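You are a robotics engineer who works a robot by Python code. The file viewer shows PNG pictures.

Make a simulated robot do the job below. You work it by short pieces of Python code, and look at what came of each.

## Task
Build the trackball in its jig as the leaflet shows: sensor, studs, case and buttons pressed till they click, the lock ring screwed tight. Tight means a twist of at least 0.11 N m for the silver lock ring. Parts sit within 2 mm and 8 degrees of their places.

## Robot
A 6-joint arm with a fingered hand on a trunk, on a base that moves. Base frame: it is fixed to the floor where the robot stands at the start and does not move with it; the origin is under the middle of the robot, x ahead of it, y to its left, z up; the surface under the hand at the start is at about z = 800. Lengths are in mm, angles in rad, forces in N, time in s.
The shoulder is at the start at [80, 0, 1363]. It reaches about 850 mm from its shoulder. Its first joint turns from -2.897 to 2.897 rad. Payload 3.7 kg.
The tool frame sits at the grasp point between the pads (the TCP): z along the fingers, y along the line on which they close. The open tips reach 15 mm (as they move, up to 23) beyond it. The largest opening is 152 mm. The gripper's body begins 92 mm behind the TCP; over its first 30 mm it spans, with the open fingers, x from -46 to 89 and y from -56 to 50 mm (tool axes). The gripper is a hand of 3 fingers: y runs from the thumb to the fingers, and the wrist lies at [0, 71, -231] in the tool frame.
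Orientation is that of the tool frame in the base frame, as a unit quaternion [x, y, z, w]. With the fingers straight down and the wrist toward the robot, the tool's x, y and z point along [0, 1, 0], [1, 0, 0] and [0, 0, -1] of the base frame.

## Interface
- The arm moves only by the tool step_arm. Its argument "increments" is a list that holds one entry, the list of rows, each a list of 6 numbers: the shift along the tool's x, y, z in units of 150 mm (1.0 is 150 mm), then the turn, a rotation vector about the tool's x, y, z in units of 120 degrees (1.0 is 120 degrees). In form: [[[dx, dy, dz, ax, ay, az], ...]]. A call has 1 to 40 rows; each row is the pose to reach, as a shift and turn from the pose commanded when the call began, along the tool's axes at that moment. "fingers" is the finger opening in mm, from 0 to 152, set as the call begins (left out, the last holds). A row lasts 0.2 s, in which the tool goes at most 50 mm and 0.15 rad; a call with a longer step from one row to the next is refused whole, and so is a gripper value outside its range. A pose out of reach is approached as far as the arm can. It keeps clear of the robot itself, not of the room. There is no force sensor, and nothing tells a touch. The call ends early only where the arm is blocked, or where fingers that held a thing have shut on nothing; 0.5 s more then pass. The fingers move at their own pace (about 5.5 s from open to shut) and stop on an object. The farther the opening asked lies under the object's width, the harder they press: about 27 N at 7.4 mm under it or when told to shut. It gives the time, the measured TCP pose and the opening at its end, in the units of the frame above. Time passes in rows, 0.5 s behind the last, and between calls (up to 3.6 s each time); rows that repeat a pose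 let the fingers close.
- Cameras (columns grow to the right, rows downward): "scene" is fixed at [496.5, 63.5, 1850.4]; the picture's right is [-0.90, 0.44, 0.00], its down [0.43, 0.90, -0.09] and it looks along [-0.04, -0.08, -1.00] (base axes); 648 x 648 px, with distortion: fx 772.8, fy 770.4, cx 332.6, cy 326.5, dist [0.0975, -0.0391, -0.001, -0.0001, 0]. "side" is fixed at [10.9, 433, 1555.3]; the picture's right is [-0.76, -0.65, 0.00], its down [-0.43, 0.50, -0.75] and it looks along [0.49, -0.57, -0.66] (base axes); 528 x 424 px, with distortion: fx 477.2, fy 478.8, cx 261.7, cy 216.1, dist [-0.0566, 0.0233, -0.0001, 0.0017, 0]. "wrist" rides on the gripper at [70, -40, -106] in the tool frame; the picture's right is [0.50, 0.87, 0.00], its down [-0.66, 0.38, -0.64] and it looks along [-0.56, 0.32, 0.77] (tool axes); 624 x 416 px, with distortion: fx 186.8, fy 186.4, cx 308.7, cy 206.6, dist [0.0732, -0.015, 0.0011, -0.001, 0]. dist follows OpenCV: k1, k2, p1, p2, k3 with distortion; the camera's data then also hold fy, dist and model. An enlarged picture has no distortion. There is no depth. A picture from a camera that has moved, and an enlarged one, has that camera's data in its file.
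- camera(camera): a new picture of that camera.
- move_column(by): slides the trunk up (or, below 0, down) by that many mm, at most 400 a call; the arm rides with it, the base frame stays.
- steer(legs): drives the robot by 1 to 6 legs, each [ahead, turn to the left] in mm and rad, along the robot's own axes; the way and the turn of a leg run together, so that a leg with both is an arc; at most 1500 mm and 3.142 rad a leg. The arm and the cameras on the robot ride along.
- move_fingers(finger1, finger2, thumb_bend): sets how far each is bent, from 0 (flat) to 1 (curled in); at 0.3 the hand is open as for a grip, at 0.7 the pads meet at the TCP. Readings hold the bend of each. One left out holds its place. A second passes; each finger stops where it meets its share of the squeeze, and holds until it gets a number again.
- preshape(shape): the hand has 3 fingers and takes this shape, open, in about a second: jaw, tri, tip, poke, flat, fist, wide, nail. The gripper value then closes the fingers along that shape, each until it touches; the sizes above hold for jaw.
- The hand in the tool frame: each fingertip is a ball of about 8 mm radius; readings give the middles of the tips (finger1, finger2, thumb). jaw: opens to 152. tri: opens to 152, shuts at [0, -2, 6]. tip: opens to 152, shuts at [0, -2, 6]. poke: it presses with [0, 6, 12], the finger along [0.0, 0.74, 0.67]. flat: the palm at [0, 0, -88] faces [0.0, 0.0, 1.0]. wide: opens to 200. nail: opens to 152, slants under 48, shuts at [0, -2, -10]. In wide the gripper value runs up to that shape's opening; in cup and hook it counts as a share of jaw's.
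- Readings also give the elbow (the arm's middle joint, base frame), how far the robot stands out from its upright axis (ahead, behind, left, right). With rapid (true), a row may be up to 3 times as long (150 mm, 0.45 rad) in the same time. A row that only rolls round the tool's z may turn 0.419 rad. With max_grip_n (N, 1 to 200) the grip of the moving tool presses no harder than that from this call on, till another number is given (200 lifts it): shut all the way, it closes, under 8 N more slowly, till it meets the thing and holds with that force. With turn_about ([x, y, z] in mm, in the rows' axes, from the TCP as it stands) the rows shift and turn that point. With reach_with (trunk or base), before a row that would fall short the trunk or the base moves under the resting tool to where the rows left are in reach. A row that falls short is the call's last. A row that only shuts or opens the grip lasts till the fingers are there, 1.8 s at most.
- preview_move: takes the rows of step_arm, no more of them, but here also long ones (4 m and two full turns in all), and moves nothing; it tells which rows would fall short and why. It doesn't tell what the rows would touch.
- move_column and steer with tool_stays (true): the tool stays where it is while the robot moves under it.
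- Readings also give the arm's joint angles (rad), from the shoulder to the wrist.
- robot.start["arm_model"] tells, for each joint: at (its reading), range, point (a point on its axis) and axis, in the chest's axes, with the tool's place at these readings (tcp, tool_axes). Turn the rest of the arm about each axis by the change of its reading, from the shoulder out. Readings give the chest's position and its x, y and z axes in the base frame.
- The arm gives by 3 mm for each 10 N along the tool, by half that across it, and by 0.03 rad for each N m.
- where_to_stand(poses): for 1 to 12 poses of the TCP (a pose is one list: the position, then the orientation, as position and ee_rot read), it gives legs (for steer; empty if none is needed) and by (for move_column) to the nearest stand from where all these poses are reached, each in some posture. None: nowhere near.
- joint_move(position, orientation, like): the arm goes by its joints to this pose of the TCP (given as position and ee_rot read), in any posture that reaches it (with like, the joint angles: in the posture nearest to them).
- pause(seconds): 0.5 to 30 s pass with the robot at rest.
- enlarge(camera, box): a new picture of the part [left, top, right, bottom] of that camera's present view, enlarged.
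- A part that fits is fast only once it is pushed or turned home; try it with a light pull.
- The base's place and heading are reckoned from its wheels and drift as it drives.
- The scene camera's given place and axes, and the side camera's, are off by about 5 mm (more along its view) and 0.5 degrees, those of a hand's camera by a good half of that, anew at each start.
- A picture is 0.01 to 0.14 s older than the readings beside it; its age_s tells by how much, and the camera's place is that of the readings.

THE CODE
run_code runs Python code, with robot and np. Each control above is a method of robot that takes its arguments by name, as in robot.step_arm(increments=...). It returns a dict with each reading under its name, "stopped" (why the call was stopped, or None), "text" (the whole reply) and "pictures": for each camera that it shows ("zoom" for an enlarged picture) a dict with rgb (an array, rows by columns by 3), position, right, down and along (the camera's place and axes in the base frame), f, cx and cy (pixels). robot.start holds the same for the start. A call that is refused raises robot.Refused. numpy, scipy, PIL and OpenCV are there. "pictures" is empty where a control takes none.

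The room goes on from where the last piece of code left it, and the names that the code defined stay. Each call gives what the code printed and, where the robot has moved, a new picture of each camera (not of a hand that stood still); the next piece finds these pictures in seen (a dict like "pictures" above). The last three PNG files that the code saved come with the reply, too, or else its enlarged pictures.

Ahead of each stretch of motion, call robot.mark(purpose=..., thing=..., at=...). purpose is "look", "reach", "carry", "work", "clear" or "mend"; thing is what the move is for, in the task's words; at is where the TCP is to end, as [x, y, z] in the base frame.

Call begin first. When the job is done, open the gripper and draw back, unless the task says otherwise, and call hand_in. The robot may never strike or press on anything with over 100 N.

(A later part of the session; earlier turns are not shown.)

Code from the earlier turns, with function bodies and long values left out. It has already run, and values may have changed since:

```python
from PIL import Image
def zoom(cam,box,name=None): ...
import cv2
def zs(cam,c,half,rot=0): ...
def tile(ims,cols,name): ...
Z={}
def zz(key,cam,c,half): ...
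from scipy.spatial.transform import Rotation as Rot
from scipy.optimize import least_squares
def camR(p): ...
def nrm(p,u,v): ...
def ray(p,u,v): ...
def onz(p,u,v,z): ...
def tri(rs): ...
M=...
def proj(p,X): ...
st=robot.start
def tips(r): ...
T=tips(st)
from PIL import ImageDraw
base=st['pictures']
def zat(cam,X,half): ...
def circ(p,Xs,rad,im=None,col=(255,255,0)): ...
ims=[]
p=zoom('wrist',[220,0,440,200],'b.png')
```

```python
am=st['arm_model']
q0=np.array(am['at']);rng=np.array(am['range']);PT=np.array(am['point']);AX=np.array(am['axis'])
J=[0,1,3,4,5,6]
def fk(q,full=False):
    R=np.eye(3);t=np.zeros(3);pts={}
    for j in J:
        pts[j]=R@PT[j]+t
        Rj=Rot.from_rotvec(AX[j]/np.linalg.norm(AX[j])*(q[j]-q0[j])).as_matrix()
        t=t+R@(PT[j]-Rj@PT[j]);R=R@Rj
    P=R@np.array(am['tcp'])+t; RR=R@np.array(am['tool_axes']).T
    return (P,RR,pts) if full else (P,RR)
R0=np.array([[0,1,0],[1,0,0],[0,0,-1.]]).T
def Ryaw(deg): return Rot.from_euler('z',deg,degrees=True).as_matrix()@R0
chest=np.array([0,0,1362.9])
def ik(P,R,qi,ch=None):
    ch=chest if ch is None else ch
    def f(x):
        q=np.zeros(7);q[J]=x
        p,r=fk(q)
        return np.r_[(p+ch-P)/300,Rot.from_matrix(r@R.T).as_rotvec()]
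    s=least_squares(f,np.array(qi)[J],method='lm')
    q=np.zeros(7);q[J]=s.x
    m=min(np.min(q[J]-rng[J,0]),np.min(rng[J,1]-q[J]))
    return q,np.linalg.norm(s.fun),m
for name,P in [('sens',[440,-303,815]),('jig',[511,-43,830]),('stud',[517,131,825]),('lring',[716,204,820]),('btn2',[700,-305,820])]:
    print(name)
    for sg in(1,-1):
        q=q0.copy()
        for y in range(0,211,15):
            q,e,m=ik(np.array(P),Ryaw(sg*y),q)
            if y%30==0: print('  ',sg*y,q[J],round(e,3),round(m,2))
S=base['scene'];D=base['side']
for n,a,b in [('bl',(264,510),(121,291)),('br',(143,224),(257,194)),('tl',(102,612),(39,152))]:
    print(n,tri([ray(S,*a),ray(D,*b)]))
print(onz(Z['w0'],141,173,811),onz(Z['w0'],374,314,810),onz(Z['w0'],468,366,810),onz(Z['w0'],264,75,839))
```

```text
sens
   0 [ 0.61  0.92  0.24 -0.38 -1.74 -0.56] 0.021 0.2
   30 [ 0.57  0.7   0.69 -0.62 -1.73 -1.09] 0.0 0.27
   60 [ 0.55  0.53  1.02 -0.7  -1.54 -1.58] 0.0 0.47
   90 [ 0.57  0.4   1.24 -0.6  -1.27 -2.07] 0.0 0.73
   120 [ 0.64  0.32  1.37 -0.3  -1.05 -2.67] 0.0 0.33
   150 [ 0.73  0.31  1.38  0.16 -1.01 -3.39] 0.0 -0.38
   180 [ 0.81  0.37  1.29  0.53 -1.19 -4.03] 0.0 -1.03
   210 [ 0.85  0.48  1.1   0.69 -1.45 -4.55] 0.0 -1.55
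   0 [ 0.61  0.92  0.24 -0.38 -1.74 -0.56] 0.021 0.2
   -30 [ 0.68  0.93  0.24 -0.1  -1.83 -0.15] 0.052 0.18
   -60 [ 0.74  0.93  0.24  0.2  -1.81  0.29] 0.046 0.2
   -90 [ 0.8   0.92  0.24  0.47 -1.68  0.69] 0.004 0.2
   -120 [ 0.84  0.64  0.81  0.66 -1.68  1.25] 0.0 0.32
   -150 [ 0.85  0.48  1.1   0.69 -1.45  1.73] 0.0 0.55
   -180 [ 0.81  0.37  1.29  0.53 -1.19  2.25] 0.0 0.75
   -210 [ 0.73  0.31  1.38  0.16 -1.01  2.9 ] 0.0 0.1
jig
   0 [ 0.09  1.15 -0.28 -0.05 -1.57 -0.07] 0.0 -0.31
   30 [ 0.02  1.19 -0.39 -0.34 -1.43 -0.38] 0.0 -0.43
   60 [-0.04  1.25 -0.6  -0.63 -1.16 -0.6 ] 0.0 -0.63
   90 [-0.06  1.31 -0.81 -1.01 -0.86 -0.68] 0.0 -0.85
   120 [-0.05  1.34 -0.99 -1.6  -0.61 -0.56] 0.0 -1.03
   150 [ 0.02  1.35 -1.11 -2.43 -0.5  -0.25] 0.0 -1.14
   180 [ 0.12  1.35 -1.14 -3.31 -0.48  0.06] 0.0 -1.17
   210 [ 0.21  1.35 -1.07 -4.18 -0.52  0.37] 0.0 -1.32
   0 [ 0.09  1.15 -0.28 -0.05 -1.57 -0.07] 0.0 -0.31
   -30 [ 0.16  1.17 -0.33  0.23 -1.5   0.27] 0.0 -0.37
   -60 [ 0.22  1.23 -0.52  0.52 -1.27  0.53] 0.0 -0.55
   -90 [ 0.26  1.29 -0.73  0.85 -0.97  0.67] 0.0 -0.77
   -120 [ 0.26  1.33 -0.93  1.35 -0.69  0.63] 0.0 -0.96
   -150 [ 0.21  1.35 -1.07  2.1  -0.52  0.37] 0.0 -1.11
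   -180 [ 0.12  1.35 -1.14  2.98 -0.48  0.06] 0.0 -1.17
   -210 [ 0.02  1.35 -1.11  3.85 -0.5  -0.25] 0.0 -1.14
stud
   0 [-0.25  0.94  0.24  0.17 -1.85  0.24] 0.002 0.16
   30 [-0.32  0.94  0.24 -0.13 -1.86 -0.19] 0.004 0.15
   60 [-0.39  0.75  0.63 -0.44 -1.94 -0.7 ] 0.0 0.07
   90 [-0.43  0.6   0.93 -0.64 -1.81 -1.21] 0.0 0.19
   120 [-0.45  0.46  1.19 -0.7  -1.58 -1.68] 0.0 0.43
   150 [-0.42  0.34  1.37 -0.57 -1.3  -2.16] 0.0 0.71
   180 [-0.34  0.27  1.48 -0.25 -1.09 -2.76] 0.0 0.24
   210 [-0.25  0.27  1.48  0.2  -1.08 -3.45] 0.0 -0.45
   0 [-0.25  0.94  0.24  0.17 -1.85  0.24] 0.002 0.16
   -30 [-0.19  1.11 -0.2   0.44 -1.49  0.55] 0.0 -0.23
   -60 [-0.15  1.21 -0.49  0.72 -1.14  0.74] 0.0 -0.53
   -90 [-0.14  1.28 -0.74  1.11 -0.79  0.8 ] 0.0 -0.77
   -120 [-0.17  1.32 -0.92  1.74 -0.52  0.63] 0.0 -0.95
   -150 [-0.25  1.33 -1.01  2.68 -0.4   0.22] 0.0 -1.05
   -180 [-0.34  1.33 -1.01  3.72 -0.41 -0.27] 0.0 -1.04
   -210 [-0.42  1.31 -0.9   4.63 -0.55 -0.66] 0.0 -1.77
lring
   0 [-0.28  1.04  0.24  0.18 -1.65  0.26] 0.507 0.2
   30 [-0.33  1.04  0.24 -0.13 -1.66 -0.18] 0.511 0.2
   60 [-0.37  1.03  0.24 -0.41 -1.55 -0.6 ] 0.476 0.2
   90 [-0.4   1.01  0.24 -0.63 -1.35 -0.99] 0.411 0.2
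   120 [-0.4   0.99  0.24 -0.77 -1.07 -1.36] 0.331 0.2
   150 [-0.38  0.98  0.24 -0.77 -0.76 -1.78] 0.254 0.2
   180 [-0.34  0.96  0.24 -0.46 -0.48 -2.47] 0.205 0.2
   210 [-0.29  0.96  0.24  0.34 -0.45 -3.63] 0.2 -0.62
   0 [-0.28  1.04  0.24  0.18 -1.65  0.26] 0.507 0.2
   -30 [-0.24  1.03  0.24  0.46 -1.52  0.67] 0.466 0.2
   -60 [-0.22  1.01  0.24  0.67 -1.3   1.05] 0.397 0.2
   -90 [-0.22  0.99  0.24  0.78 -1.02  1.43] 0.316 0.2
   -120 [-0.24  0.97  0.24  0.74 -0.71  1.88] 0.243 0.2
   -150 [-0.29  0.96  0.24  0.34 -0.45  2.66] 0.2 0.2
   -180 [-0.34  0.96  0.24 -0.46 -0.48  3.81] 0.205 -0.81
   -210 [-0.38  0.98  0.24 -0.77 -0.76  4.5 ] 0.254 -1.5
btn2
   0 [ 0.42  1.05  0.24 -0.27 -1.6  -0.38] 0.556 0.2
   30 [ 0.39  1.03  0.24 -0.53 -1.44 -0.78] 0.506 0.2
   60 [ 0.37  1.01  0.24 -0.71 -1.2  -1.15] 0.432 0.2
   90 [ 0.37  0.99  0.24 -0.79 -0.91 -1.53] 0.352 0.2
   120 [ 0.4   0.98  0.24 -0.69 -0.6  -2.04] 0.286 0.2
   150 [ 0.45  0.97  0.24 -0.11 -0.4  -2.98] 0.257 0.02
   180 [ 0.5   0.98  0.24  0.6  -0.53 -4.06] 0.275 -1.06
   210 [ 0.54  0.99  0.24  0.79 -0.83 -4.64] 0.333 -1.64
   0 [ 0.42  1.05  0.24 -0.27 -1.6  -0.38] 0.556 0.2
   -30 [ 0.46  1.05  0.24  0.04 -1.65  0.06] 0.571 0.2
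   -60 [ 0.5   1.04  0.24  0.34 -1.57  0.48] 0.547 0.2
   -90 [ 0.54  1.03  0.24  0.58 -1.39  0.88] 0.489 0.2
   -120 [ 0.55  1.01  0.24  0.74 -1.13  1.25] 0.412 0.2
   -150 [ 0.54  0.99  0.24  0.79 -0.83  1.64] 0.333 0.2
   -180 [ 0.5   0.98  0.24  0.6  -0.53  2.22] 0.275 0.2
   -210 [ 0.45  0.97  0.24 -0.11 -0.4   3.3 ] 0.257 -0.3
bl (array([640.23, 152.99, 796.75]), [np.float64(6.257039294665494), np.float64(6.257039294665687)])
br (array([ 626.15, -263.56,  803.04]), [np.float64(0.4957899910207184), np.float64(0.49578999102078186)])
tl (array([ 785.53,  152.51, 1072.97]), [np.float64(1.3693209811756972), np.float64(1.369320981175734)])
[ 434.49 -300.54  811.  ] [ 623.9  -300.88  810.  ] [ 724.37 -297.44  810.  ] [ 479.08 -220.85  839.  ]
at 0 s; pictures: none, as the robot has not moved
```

```python
def ikb(P,R,qi,ch):
    def f(x):
        q=np.zeros(7);q[J]=x
        p,r=fk(q)
        return np.r_[(p+ch-P)/300,Rot.from_matrix(r@R.T).as_rotvec()]
    lo=np.array([-3,-2,0.24,-3,-3.1,-7]);hi=np.array([3,2.5,3,3,-0.01,7])
    s=least_squares(f,np.clip(np.array(qi)[J],lo+.05,hi-.05),bounds=(lo,hi),xtol=1e-5,ftol=1e-5)
    q=np.zeros(7);q[J]=s.x
    m=min(np.min(q[J]-rng[J,0]),np.min(rng[J,1]-q[J]))
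    return q,np.linalg.norm(s.fun),m
def guess(P,y):
    a=-np.arctan2(P[1],P[0]-80)
    return np.array([a,0.7,0,1.0,0,-1.6,-np.radians(y)-a])
for cz in (1363,1300,1250,1200,1150):
    print('chest',cz)
    for name,P in [('sens',[436,-301,820]),('jig',[507,-41,830]),('jigH',[507,-41,900]),('stud',[513,169,825]),('bring',[583,166,820]),('lring',[712,206,820]),('btn1',[625,-301,820]),('btn2',[724,-298,820])]:
        s=''
        for y in range(-180,181,20):
            q,e,m=ikb(np.array(P),Ryaw(y),guess(P,y),np.array([0,0,cz]))
            s+=' far' if e>0.003 else (' lim' if m<0.03 else f'{y:4d}')
            s+=' '
        print(f'{name:6s}',s)
```

```text
chest 1363
sens   -180 -160 -140 -120 -100  far  far  far  far  far   20   40   60   80  100  120  lim  lim  lim 
jig     lim -160 -140 -120 -100  -80  lim  lim  lim  lim  lim  lim   60   80  100  120  140  160  lim 
jigH    lim -160 -140 -120 -100  lim  lim  lim  lim  lim  lim  lim  lim  lim  100  120  140  160  lim 
stud    lim  lim -140 -120 -100  -80  -60  -40  -20  far  far  far   60   80  100  120  140  160  180 
bring   lim  lim -140 -120 -100  far  far  far  far  far  far  far  far  far  far  120  140  160  180 
lring   far  far  far  far  far  far  far  far  far  far  far  far  far  far  far  far  far  far  far 
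btn1    far  far  far  far  far  far  far  far  far  far  far  far  far  far  far  far  far  far  far 
btn2    far  far  far  far  far  far  far  far  far  far  far  far  far  far  far  far  far  far  far 
chest 1300
sens   -180 -160 -140 -120  lim  lim  lim  lim  lim  lim  lim   40   60   80  100  120  lim  lim  lim 
jig     lim -160 -140 -120 -100  lim  lim  lim  lim  lim  lim  lim  lim   80  100  120  140  160  lim 
jigH    lim -160 -140 -120  lim  lim  lim  lim  lim  lim  lim  lim  lim  lim  100  120  140  160  lim 
stud    lim  lim -140 -120 -100  -80  -60  lim  lim  lim  lim  lim  lim  lim  100  120  140  160  180 
bring   lim  lim -140 -120 -100  -80  -60  far  far  far  far  far  far  far  100  120  140  160  180 
lring   far  far  far  far  far  far  far  far  far  far  far  far  far  far  far  far  far  far  far 
btn1    far  far  far  far  far  far  far  far  far  far  far  far  far  far  far  far  140  lim  far 
btn2    far  far  far  far  far  far  far  far  far  far  far  far  far  far  far  far  far  far  far 
chest 1250
sens   -180 -160 -140  lim  lim  lim  lim  lim  lim  lim  lim  lim   60   80  100  120  lim  lim  lim 
jig     lim -160 -140 -120  lim  lim  lim  lim  lim  lim  lim  lim  lim  lim  100  120  140  160  lim 
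jigH    lim -160 -140  lim  lim  lim  lim  lim  lim  lim  lim  lim  lim  lim  lim  120  140  160  lim 
stud    lim  lim -140 -120 -100  -80  lim  lim  lim  lim  lim  lim  lim  lim  lim  120  140  160  180 
bring   lim  lim -140 -120 -100  -80  -60  -40  far  far  far  far  far   80  100  120  140  160  180 
lring   far  far  far  far  far  far  far  far  far  far  far  far  far  far  far  far  far  far  far 
btn1   -180  far  far  far  far  far  far  far  far  far  far  far  far  far  far  120  140  lim  lim 
btn2    far  far  far  far  far  far  far  far  far  far  far  far  far  far  far  far  far  far  far 
chest 1200
sens   -180 -160  lim  lim  lim  lim  lim  lim  lim  lim  lim  lim  lim   80  100  120  lim  lim  lim 
jig     lim -160 -140 -120  lim  lim  lim  lim  lim  lim  lim  lim  lim  lim  lim  120  140  160  lim 
jigH    lim -160  lim  lim  lim  lim  lim  lim  lim  lim  lim  lim  lim  lim  lim  lim  lim  lim  lim 
stud    lim  lim -140 -120 -100  lim  lim  lim  lim  lim  lim  lim  lim  lim  lim  lim  140  160  180 
bring   lim  lim -140 -120 -100  -80  lim  lim  lim  far  far  far  lim  lim  100  120  140  160  180 
lring   far  far  far  far  far  far  far  far  far  far  far  far  far  far  far  far  far  far  far 
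btn1   -180 -160  far  far  far  far  far  far  far  far  far  far  far  far  100  120  140  lim  lim 
btn2    far  far  far  far  far  far  far  far  far  far  far  far  far  far  far  far  far  far  far 
chest 1150
sens   -180 -160  lim  lim  lim  lim  lim  lim  lim  lim  lim  lim  lim   80  100  120  lim  lim  lim 
jig     lim -160 -140  lim  lim  lim  lim  lim  lim  lim  lim  lim  lim  lim  lim  lim  140  160  lim 
jigH    lim  lim  lim  lim  lim  lim  lim  lim  lim  lim  lim  lim  lim  lim  lim  lim  lim  lim  lim 
stud    lim  lim -140 -120 -100  lim  lim  lim  lim  lim  lim  lim  lim  lim  lim  lim  140  160  180 
bring   lim  lim -140 -120 -100  -80  lim  lim  lim  lim  far  lim  lim  lim  lim  120  140  160  180 
lring   lim  lim -140  far  far  far  far  far  far  far  far  far  far  far  far  far  far  far  180 
btn1   -180 -160  far  far  far  far  far  far  far  far  far  far  far  far  100  120  140  lim  lim 
btn2    far  far  far  far  far  far  far  far  far  far  far  far  far  far  far  far  far  far  far
at 0 s; pictures: none, as the robot has not moved
```

```python
ims=[]
for k,X,h in [('d_stud',[516.8,131.4,812],10),('d_sens',[440,-303.3,807],8),('d_sock',[511,-43.5,817],14),('d_neck',[485.3,-224.9,832],14),('d_lring',[716,204.5,805],18),('d_btn',[630,-304,806],10)]:
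    Z[k]=zat('side',X,h);ims.append(Image.fromarray(Z[k]['rgb']));print(k,Z[k]['f'],proj(Z[k],X))
tile(ims,2,'a.png')
ims=[Image.fromarray(zoom('wrist',b)['rgb']) for b in ([80,90,260,210],[380,90,560,210],[250,240,370,320],[60,180,300,340])]
tile(ims,2,'b.png')
p=zoom('side',[230,20,370,160],'c.png')
```

```text
d_stud 7326.5 (array([270.3 , 221.57]), np.float64(911.2665699999999))
d_sens 7326.5 (array([270.28, 215.87]), np.float64(1123.5002399999998))
d_sock 7238.8 (array([267.05, 220.  ]), np.float64(1004.23398))
d_neck 7260.5 (array([266.87, 225.01]), np.float64(1084.54268))
d_lring 5545.3 (array([270.15, 218.32]), np.float64(971.58098))
d_btn 7326.5 (array([265.15, 227.07]), np.float64(1217.16723))
at 0 s; pictures: a.png, b.png, c.png
```

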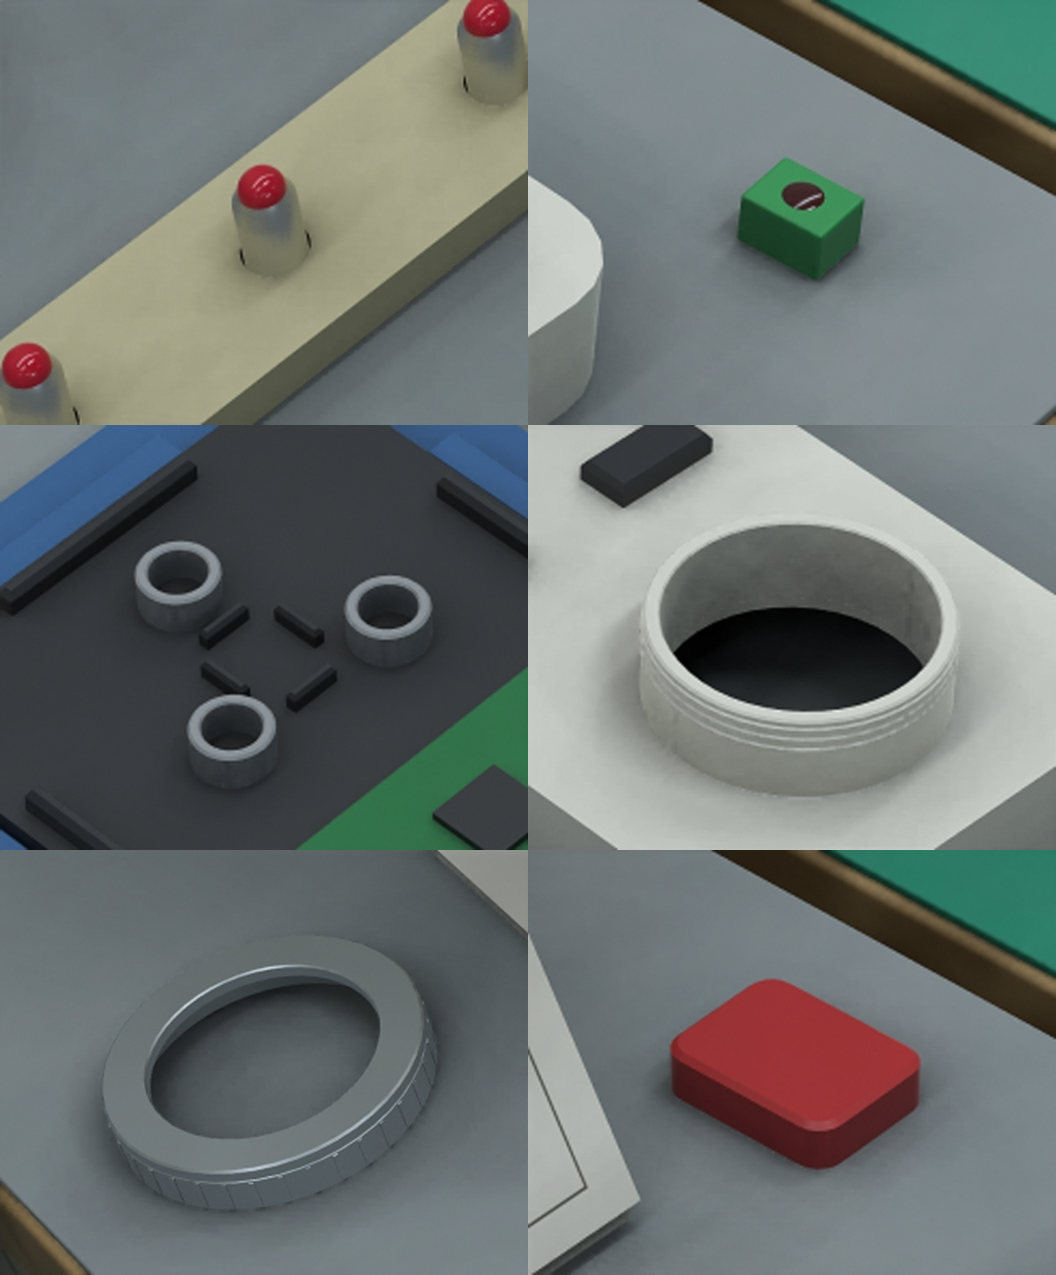

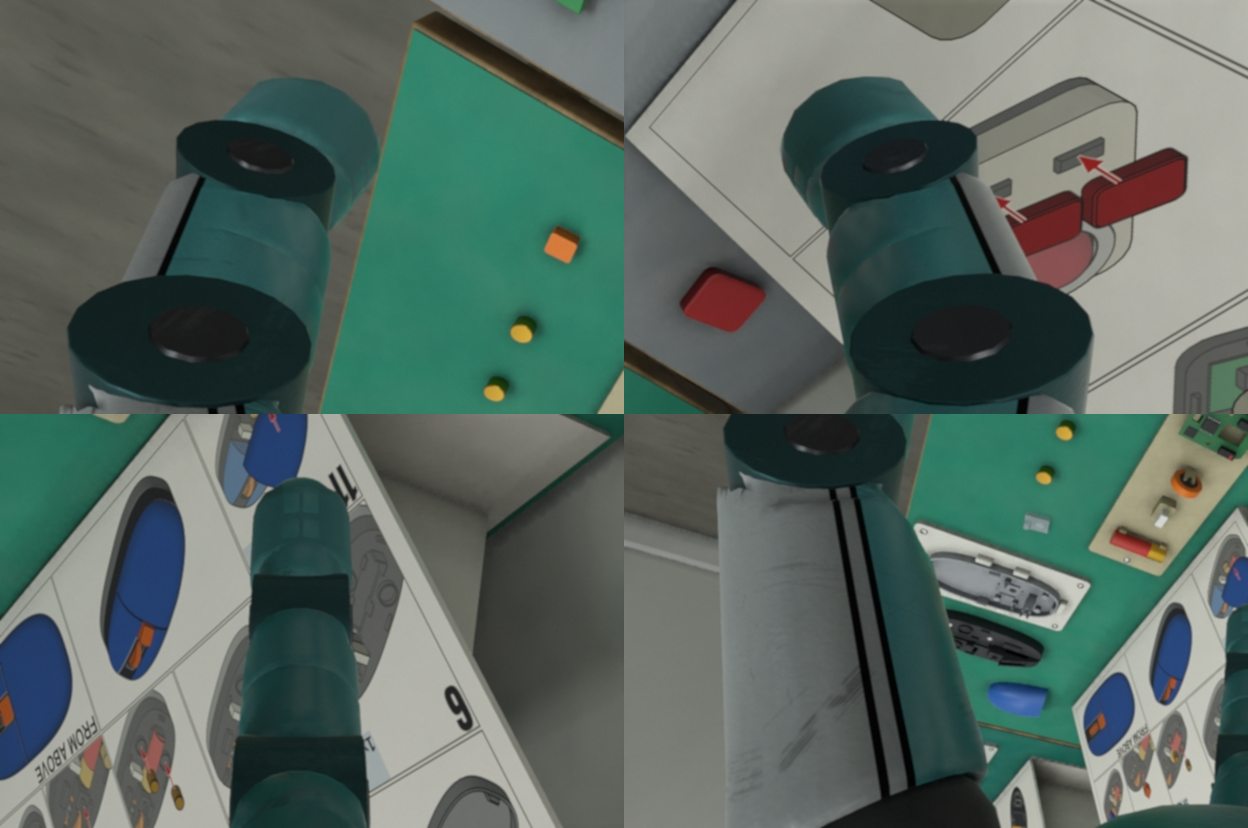

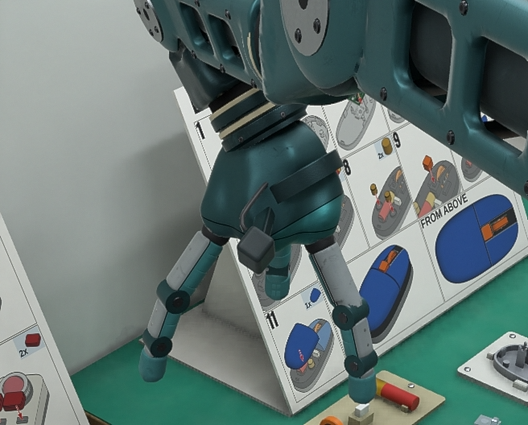

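```python
# fast analytic feasibility
sh=np.array([79.9,0.1,0.1]);L1=np.linalg.norm(PT[3]-sh);L2=np.linalg.norm(PT[5]-PT[3]);print(L1,L2)
def scan(bx,items,czs):
    for cz in czs:
        print('base',bx,'chest',cz)
        for name,P in items:
            s='';P=np.array(P)-[bx,0,0]
            for y in range(-180,181,30):
                q,e,m=ikb(P,Ryaw(y),guess(P,y),np.array([0,0,cz]))
                s+=' far' if e>0.003 else (' lim' if m<0.02 else f'{y:4d}')
                s+=' '
            print(f'{name:6s}',s)
items=[('sens',[436,-301,818]),('jig',[507,-41,830]),('jigH',[507,-41,875]),('stud',[513,169,822]),('lring',[712,206,818]),('btn2',[724,-312,818])]
scan(100,items,(1470,1430,1390,1300))
scan(160,items,(1470,1430,1390,1300))
```

```text
343.1094723262533 264.0441061641028
base 100 chest 1470
sens   -180 -150 -120  far  far  far  far   30   60   90  120  lim  lim 
jig    -180 -150 -120  -90  -60  -30  lim   30   60   90  120  150  lim 
jigH   -180 -150 -120  -90  lim  lim  lim  lim   60   90  120  150  lim 
stud    lim  lim -120  -90  -60  -30    0  far   60   90  120  150  180 
lring   far  far  far  far  far  far  far  far  far  far  far  far  far 
btn2    far  far  far  far  far  far  far  far  far  far  far  far  far 
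base 100 chest 1430
sens   -180 -150 -120  -90  -60  -30    0   30   60   90  120  lim  lim 
jig    -180 -150 -120  -90  lim  lim  lim  lim   60   90  120  150  lim 
jigH   -180 -150 -120  -90  lim  lim  lim  lim  lim   90  120  150  lim 
stud    lim  lim -120  -90  -60  -30  lim  lim   60   90  120  150  180 
lring   far  far  far  far  far  far  far  far  far  far  far  far  far 
btn2    far  far  far  far  far  far  far  far  far  far  far  far  far 
base 100 chest 1390
sens   -180 -150 -120  lim  lim  lim  lim   30   60   90  120  lim  lim 
jig    -180 -150 -120  -90  lim  lim  lim  lim  lim   90  120  150  lim 
jigH    lim -150 -120  lim  lim  lim  lim  lim  lim   90  120  150  lim 
stud    lim  lim -120  -90  -60  lim  lim  lim  lim   90  120  150  180 
lring   far -150  far  far  far  far  far  far  far  far  far  far  far 
btn2    far  far  far  far  far  far  far  far  far  far  far  far  far 
base 100 chest 1300
sens   -180 -150  lim  lim  lim  lim  lim  lim   60   90  120  lim  lim 
jig     lim -150 -120  lim  lim  lim  lim  lim  lim  lim  120  150  lim 
jigH    lim -150 -120  lim  lim  lim  lim  lim  lim  lim  120  150  lim 
stud    lim  lim -120  -90  lim  lim  lim  lim  lim  lim  120  150  180 
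lring   lim -150 -120  -90  far  far  far  far  far  far  far  150  180 
btn2    far  far  far  far  far  far  far  far  far  far  far  far  far 
base 160 chest 1470
sens   -180 -150 -120  -90  -60  -30    0   30   60   90  lim  lim  lim 
jig    -180 -150 -120  -90  -60  lim  lim  lim   60   90  120  150  lim 
jigH   -180 -150 -120  -90  lim  lim  lim  lim   60   90  120  150  lim 
stud    lim  lim -120  -90  -60  -30    0   30   60   90  120  150  180 
lring   far  far  far  far  far  far  far  far  far  far  far  far  far 
btn2    far  far  far  far  far  far  far  far  far  far  far  far  far 
base 160 chest 1430
sens   -180 -150 -120  lim  lim  lim    0   30   60   90  lim  lim  lim 
jig    -180 -150 -120  -90  lim  lim  lim  lim   60   90  120  150  lim 
jigH   -180 -150 -120  -90  lim  lim  lim  lim  lim   90  120  150  lim 
stud    lim  lim -120  -90  -60  -30  lim  lim  lim   90  120  150  180 
lring   lim -150 -120  far  far  far  far  far  far  far  far  far  180 
btn2    far  far  far  far  far  far  far  far  far  far  far  far  far 
base 160 chest 1390
sens   -180 -150  lim  lim  lim  lim  lim   30   60   90  lim  lim  lim 
jig    -180 -150 -120  -90  lim  lim  lim  lim  lim   90  120  150  lim 
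jigH   -180 -150 -120  lim  lim  lim  lim  lim  lim   90  120  150  lim 
stud    lim  lim -120  -90  -60  lim  lim  lim  lim  lim  120  150  180 
lring   lim -150 -120  -90  far  far  far  far  far  far  far  150  180 
btn2    far  far  far  far  far  far  far  far  far  far  far  far  far 
base 160 chest 1300
sens   -180 -150  lim  lim  lim  lim  lim  lim   60   90  lim  lim  lim 
jig    -180 -150 -120  lim  lim  lim  lim  lim  lim  lim  120  150  lim 
jigH    lim -150  lim  lim  lim  lim  lim  lim  lim  lim  120  150  lim 
stud    lim  lim -120  -90  lim  lim  lim  lim  lim  lim  lim  150  180 
lring   lim  lim -120  -90  -60  far  far  far  far   90  120  150  180 
btn2   -180 -150  far  far  far  far  far  far  far   90  120  lim  lim
at 0 s; pictures: none, as the robot has not moved
```

```python
zoom('side',[130,200,410,424],'a.png');zoom('scene',[300,90,648,520],'b.png')
print(onz(S,277,101,802),onz(S,457,499,799))
print(onz(S,404,280,300),onz(S,404,280,200),onz(S,525,143,300),onz(S,525,143,200))
```

```text
[ 386.74 -340.52  802.  ] [406.09 256.56 799.  ]
[263.07 -87.35 300.  ] [248.01 -97.07 200.  ] [ -82.18 -233.04  300.  ] [-119.5  -252.17  200.  ]
at 0 s; pictures: a.png, b.png
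```

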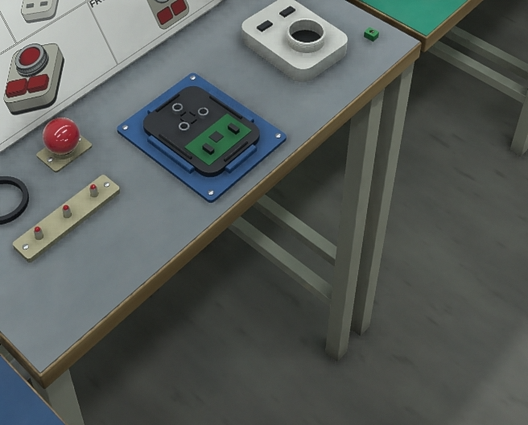

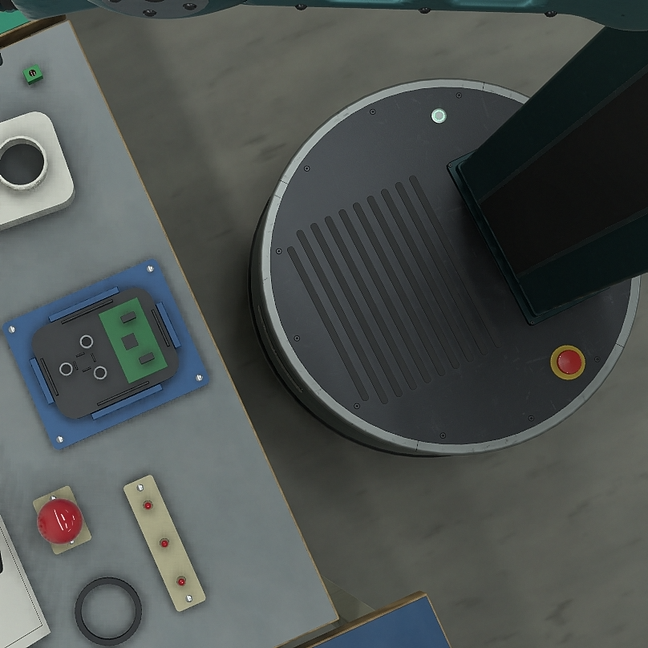

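```python
# table frame T: origin on table under the ball axis, x along the jig. Solve both cameras in T
obs={n:((a,ua),(b,ub)) for n,a,ua,b,ub in M}
def setcam(p,pose):
    q=dict(p);R,t=pose;q['position']=t;q['right'],q['down'],q['along']=R.T;return q
def orth(R):
    u,_,v=np.linalg.svd(R);return u@v
Rz=lambda d:Rot.from_euler('z',d,degrees=True).as_matrix()
Ri=Rz(1.85);oi=np.array([511.1,-43.5,800.7])
P0={c:(Ri@orth(camR(base[c])),Ri@(base[c]['position']-oi)) for c in('scene','side')}
names=list(obs)
Xi=np.array([Ri@(tri([ray(Z[a],*ua),ray(Z[b],*ub)])[0]-oi) for (a,ua),(b,ub) in obs.values()])
def dp(P,d): return (Rot.from_rotvec(d[:3]).as_matrix()@P[0],P[1]+d[3:6])
def res(x):
    A=dp(P0['scene'],x[:6]);B=dp(P0['side'],x[6:12]);X=dict(zip(names,x[12:].reshape(-1,3)));r=[]
    for n,((a,ua),(b,ub)) in obs.items():
        w=1/0.7 if n[:2] in('sc','so','pc','st') else 1/1.5
        r+=list(w*(proj(setcam(Z[a],A),X[n])[0]-ua))+list(w*(proj(setcam(Z[b],B),X[n])[0]-ub))
    for g in(['screwA','screwB','screwC','screwD'],['st1','st2','st3'],['rs1','rs2'],['pcb1','pcb2','pcb3','pcb4'],['sock1','sock2','sock3']):
        z=np.array([X[n][2] for n in g]);r+=list((z-z.mean())/0.03)
    c=(X['sock1']+X['sock2']+X['sock3'])/3
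    r+=[c[0]*100,c[1]*100,(c[2]-18)*100,(X['screwA'][1]+X['screwD'][1]-X['screwB'][1]-X['screwC'][1])*100]
    # relative pose prior
    r+=list((A[0].T@(B[1]-A[1])-P0['scene'][0].T@(P0['side'][1]-P0['scene'][1]))/6)
    r+=list(Rot.from_matrix((A[0].T@B[0])@(P0['scene'][0].T@P0['side'][0]).T).as_rotvec()/0.008)
    return np.array(r)
s=least_squares(res,np.r_[np.zeros(12),Xi.ravel()],x_scale='jac')
CAM={'scene':dp(P0['scene'],s.x[:6]),'side':dp(P0['side'],s.x[6:12])}
FX=dict(zip(names,s.x[12:].reshape(-1,3)));print(s.cost,s.x[:12])
for n in FX:print(n,FX[n])
def T_(p,cam): return setcam(p,CAM[cam])
def zT(cam,X,halfmm):
    p=T_(base[cam],cam);u,d=proj(p,X);h=max(halfmm*p['f']/d,4)
    return T_(zoom(cam,[int(round(u[0]-h)),int(round(u[1]-h)),int(round(u[0]+h)),int(round(u[1]+h))]),cam)
REF={}
for n,X,h in [('jig',[-20,0,12],85),('sock',[0,0,15],30),('sens',FX['sens'],18),('case',FX['neck']+[20,0,-20],78),('st1',FX['st1']-[0,0,6],18),('st2',FX['st2']-[0,0,6],18),('st3',FX['st3']-[0,0,6],18),('bring',FX['bring'],38),('lring',FX['lring'],38),('ball',FX['ball']-[0,0,5],36),('btn',FX['btn'],28),('btn2',FX['btn']+[100,5,0],32)]:
    REF[n]={c:zT(c,X,h) for c in('scene','side')}
```

```text
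3.253857718489244 [ 0.    0.    0.    3.79 -3.72  1.3   0.    0.    0.    2.35 -3.31  4.23]
screwA [ 47.99 -54.14   5.71]
screwB [-88.06 -54.02   5.71]
screwC [-88.11  53.94   5.71]
screwD [47.95 54.06  5.71]
sock1 [17.49 -0.04 18.  ]
sock2 [ -8.67 -15.19  18.  ]
sock3 [-8.83 15.22 18.  ]
pcb1 [-28.51 -33.7   13.97]
pcb2 [-66.   -33.74  13.97]
pcb3 [-65.91  33.54  13.97]
pcb4 [-28.63  33.55  13.97]
sens [ -62.63 -262.26    9.34]
neck [ -19.65 -182.32   37.15]
sw1 [  30.7  -207.33   24.42]
sw2 [  33.72 -167.5    24.42]
st1 [ -0.11 138.99  18.37]
st2 [ -0.07 175.1   18.37]
st3 [ -0.03 211.19  18.37]
rs1 [ -0.1  122.05   6.76]
rs2 [ -0.03 228.23   6.76]
bring [ 69.45 209.95   5.11]
lring [197.1  254.96   7.08]
ball [ 75.2  120.06  24.76]
btn [ 127.7  -256.87    7.4 ]
at 0 s; pictures: 065_zoom.png, 066_zoom.png, 067_zoom.png
```

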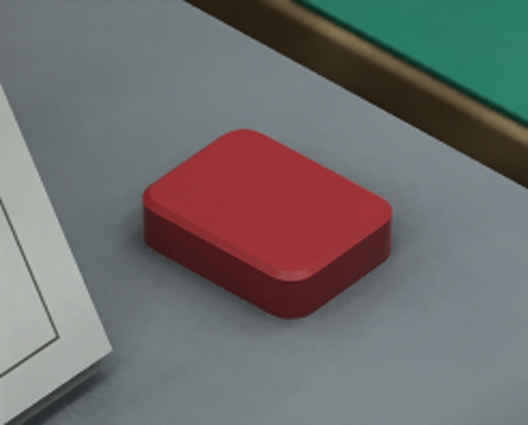

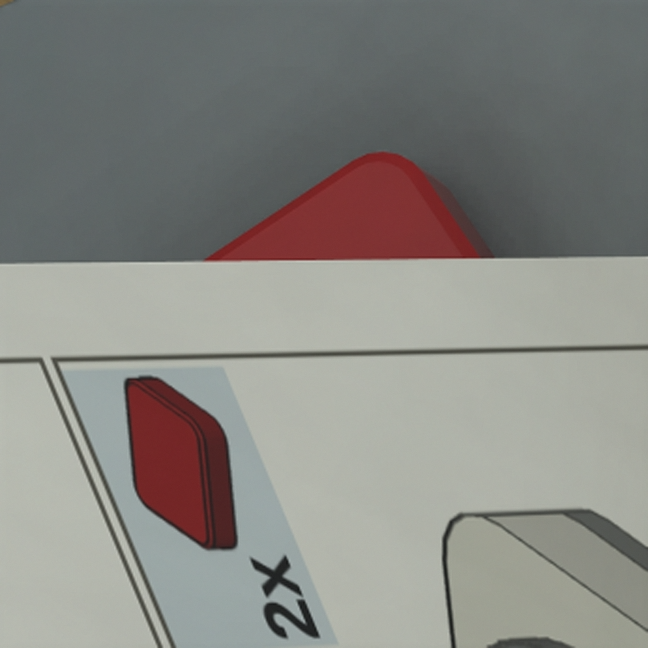

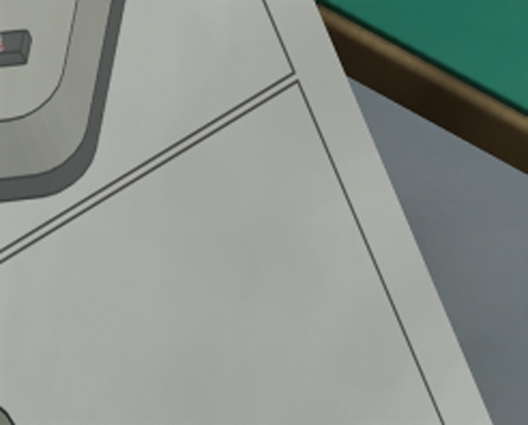

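```python
def C(c,r,z,n=72):
    a=np.linspace(0,2*np.pi,n);return np.c_[c[0]+r*np.cos(a),c[1]+r*np.sin(a),np.full(n,z)]
def RR(c,a,b,rc,yaw,z,n=8):
    P=[]
    for k,(sx,sy) in enumerate([(1,1),(-1,1),(-1,-1),(1,-1)]):
        for t in np.linspace(k*np.pi/2,(k+1)*np.pi/2,n): P.append([sx*(a-rc)+rc*np.cos(t),sy*(b-rc)+rc*np.sin(t),0])
    P.append(P[0]);return np.array(P)@Rz(yaw).T+[c[0],c[1],z]
def ov(p,curves,sc=1.0,col=(255,255,0),balls=()):
    im=cv2.resize(np.ascontiguousarray(p['rgb']),None,fx=sc,fy=sc,interpolation=cv2.INTER_CUBIC);o=im.copy()
    for cu in curves:
        u=np.array([proj(p,X)[0] for X in cu]);u=((u+0.5)*sc-0.5)
        cv2.polylines(im,[np.round(np.clip(u,-5000,5000)*16).astype(np.int32)],False,col,1,cv2.LINE_AA,4)
    for X,r in balls:
        u,d=proj(p,X);u=(u+.5)*sc-.5
        cv2.circle(im,tuple(np.round(u*16).astype(int).tolist()),int(r*p['f']/d*sc*16),(0,255,255),1,cv2.LINE_AA,4)
    return Image.fromarray(cv2.addWeighted(im,.65,o,.35,0))
# sensor corners
ps=T_(Z['sens'],'scene');pd=T_(Z['d_sens'],'side')
for a,b in [((858,271),(786-528,158)),((1009,199),(864-528,200)),((1066,319),(820-528,234)),((916,391),(740-528,193)),((1074,352),(819-528,279)),((926,422),(738-528,238))]:
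    print(tri([ray(ps,*a),ray(pd,*b)])[0])
mod={'sock':[C(FX[s],r,z) for s in('sock1','sock2','sock3') for r,z in((6,18),(4.3,18),(6,12))]+[RR((0,0),7.5,6,0.1,0,12)],
'st2':[C(FX['st2'],4,6),C(FX['st2'],4,14),RR(FX['st2'],11,60,3,0,6),RR(FX['st2'],11,60,3,0,-1)],
'jig':[RR((-20,0),56,44,14,0,12),RR((-20,0),75,61,4,0,4),RR((-20,0),75,61,4,0,-1)]}
ims=[]
for n in mod:
    ims+= [ov(REF[n]['scene'],mod[n]),ov(REF[n]['side'],mod[n],1.5)]
tile(ims,2,'a.png')
```

```text
[ -96.07 -217.96   69.06]
[-109.7  -218.31   69.21]
[-109.99 -206.98   70.34]
[ -96.35 -206.51   70.05]
[-110.49 -207.04   61.94]
[ -96.84 -206.48   61.75]
at 0 s; pictures: a.png
```

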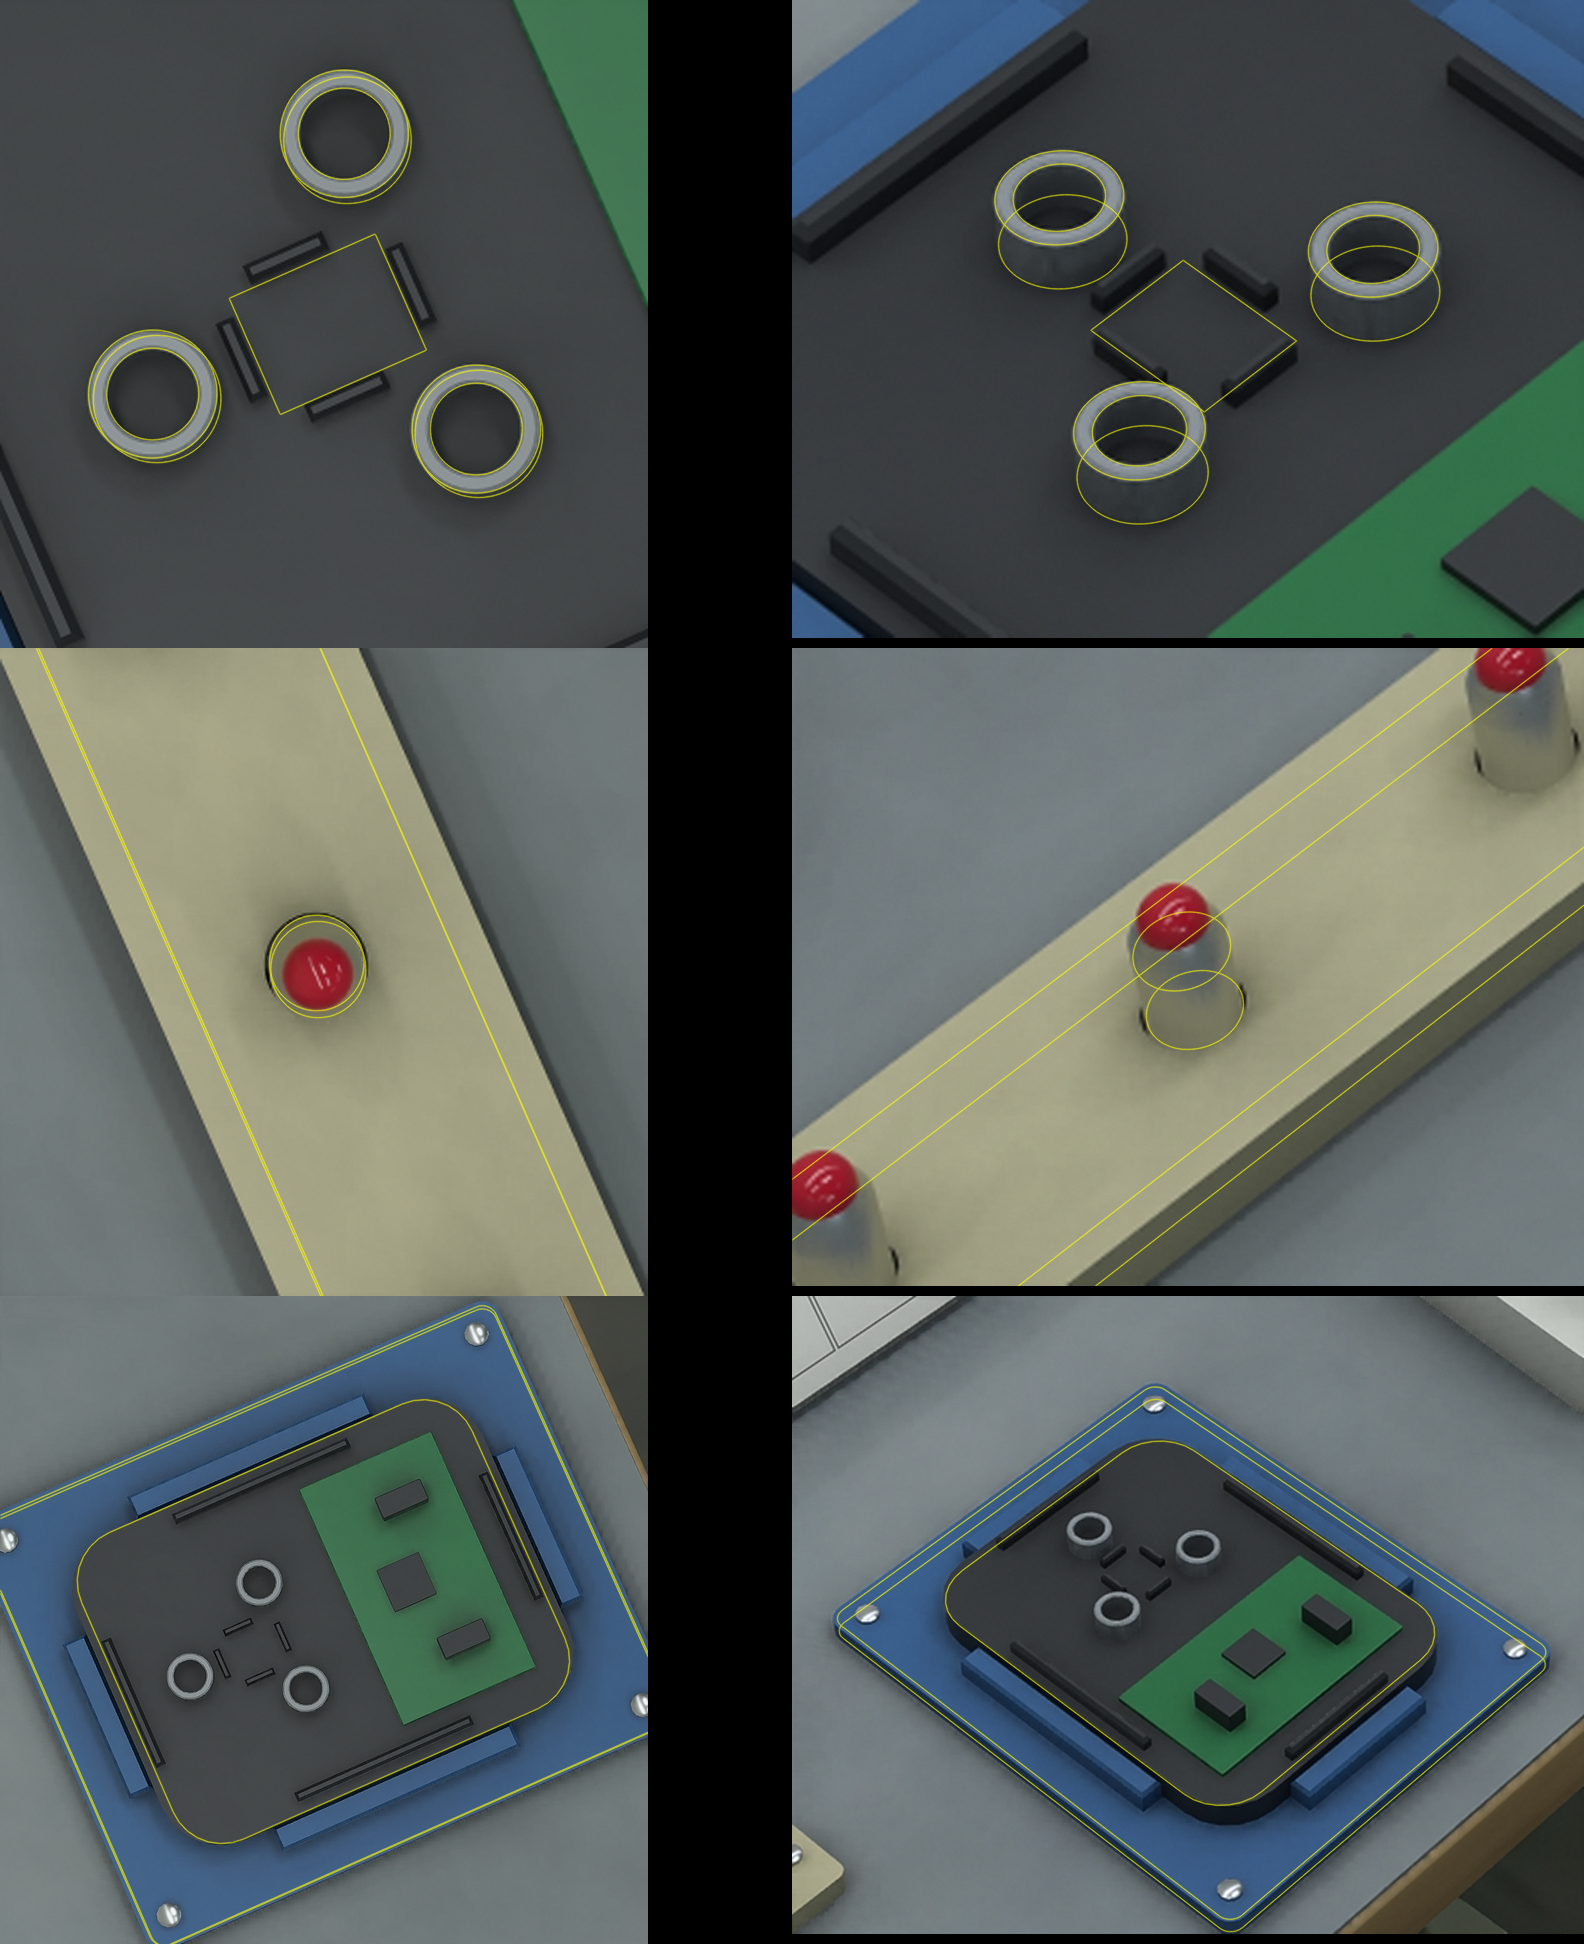

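```python
sc_=[]
for a,b in [((858,271),(786-528,158)),((1009,199),(864-528,200)),((1066,319),(820-528,234)),((916,391),(740-528,193)),((1074,352),(819-528,279)),((926,422),(738-528,238))]:
    X,e=tri([ray(ps,a[0]-648,a[1]),ray(pd,*b)]);print(X,np.round(e,2));sc_.append(X)
sc_=np.array(sc_);print(sc_[:4].mean(0))
TZ=-1.0
nk=FX['neck'];cy=np.degrees(np.arctan2(*((FX['sw1']+FX['sw2'])/2-nk)[[1,0]]));print('case yaw',cy,np.linalg.norm(((FX['sw1']+FX['sw2'])/2-nk)[:2]))
cc=nk+Rz(cy)@[20,0,0]
mod={'case':[C(nk,24,37),C(nk,21,37),C(nk,24,21),RR(cc,56,44,14,cy,21),RR(cc,56,44,14,cy,-1),RR(FX['sw1'],5,10,.1,cy,21),RR(FX['sw2'],5,10,.1,cy,21)],
'bring':[C(FX['bring'],30,5),C(FX['bring'],24.5,5),C(FX['bring'],30,-1)],
'lring':[C(FX['lring'],28,7),C(FX['lring'],20,7),C(FX['lring'],28,-1)],
'btn':[RR(FX['btn'],17.5,13.5,5,0,7),RR(FX['btn'],17.5,13.5,5,0,-1)],
'sens':[RR(sc_[:4].mean(0),7.5,6,.1,2,8),RR(sc_[:4].mean(0),7.5,6,.1,2,-1)],'ball':[]}
ims=[]
for n in mod:
    bl=[(FX['ball'],20)] if n=='ball' else ()
    ims+= [ov(REF[n]['scene'],mod[n],balls=bl),ov(REF[n]['side'],mod[n],1.5,balls=bl)]
tile(ims[:6],2,'a.png');tile(ims[6:],2,'b.png')
```

```text
[ -55.28 -267.87    8.67] [0.25 0.25]
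[ -69.86 -268.43    8.52] [0.13 0.13]
[ -70.2  -256.24    9.78] [0.33 0.33]
[ -55.61 -255.57    9.75] [0.26 0.26]
[ -70.37 -256.78    0.13] [0.62 0.62]
[ -55.76 -256.03    0.19] [0.38 0.38]
[ -62.74 -262.03    9.18]
case yaw -5.605997937994561 52.1036265295707
at 0 s; pictures: a.png, b.png
```

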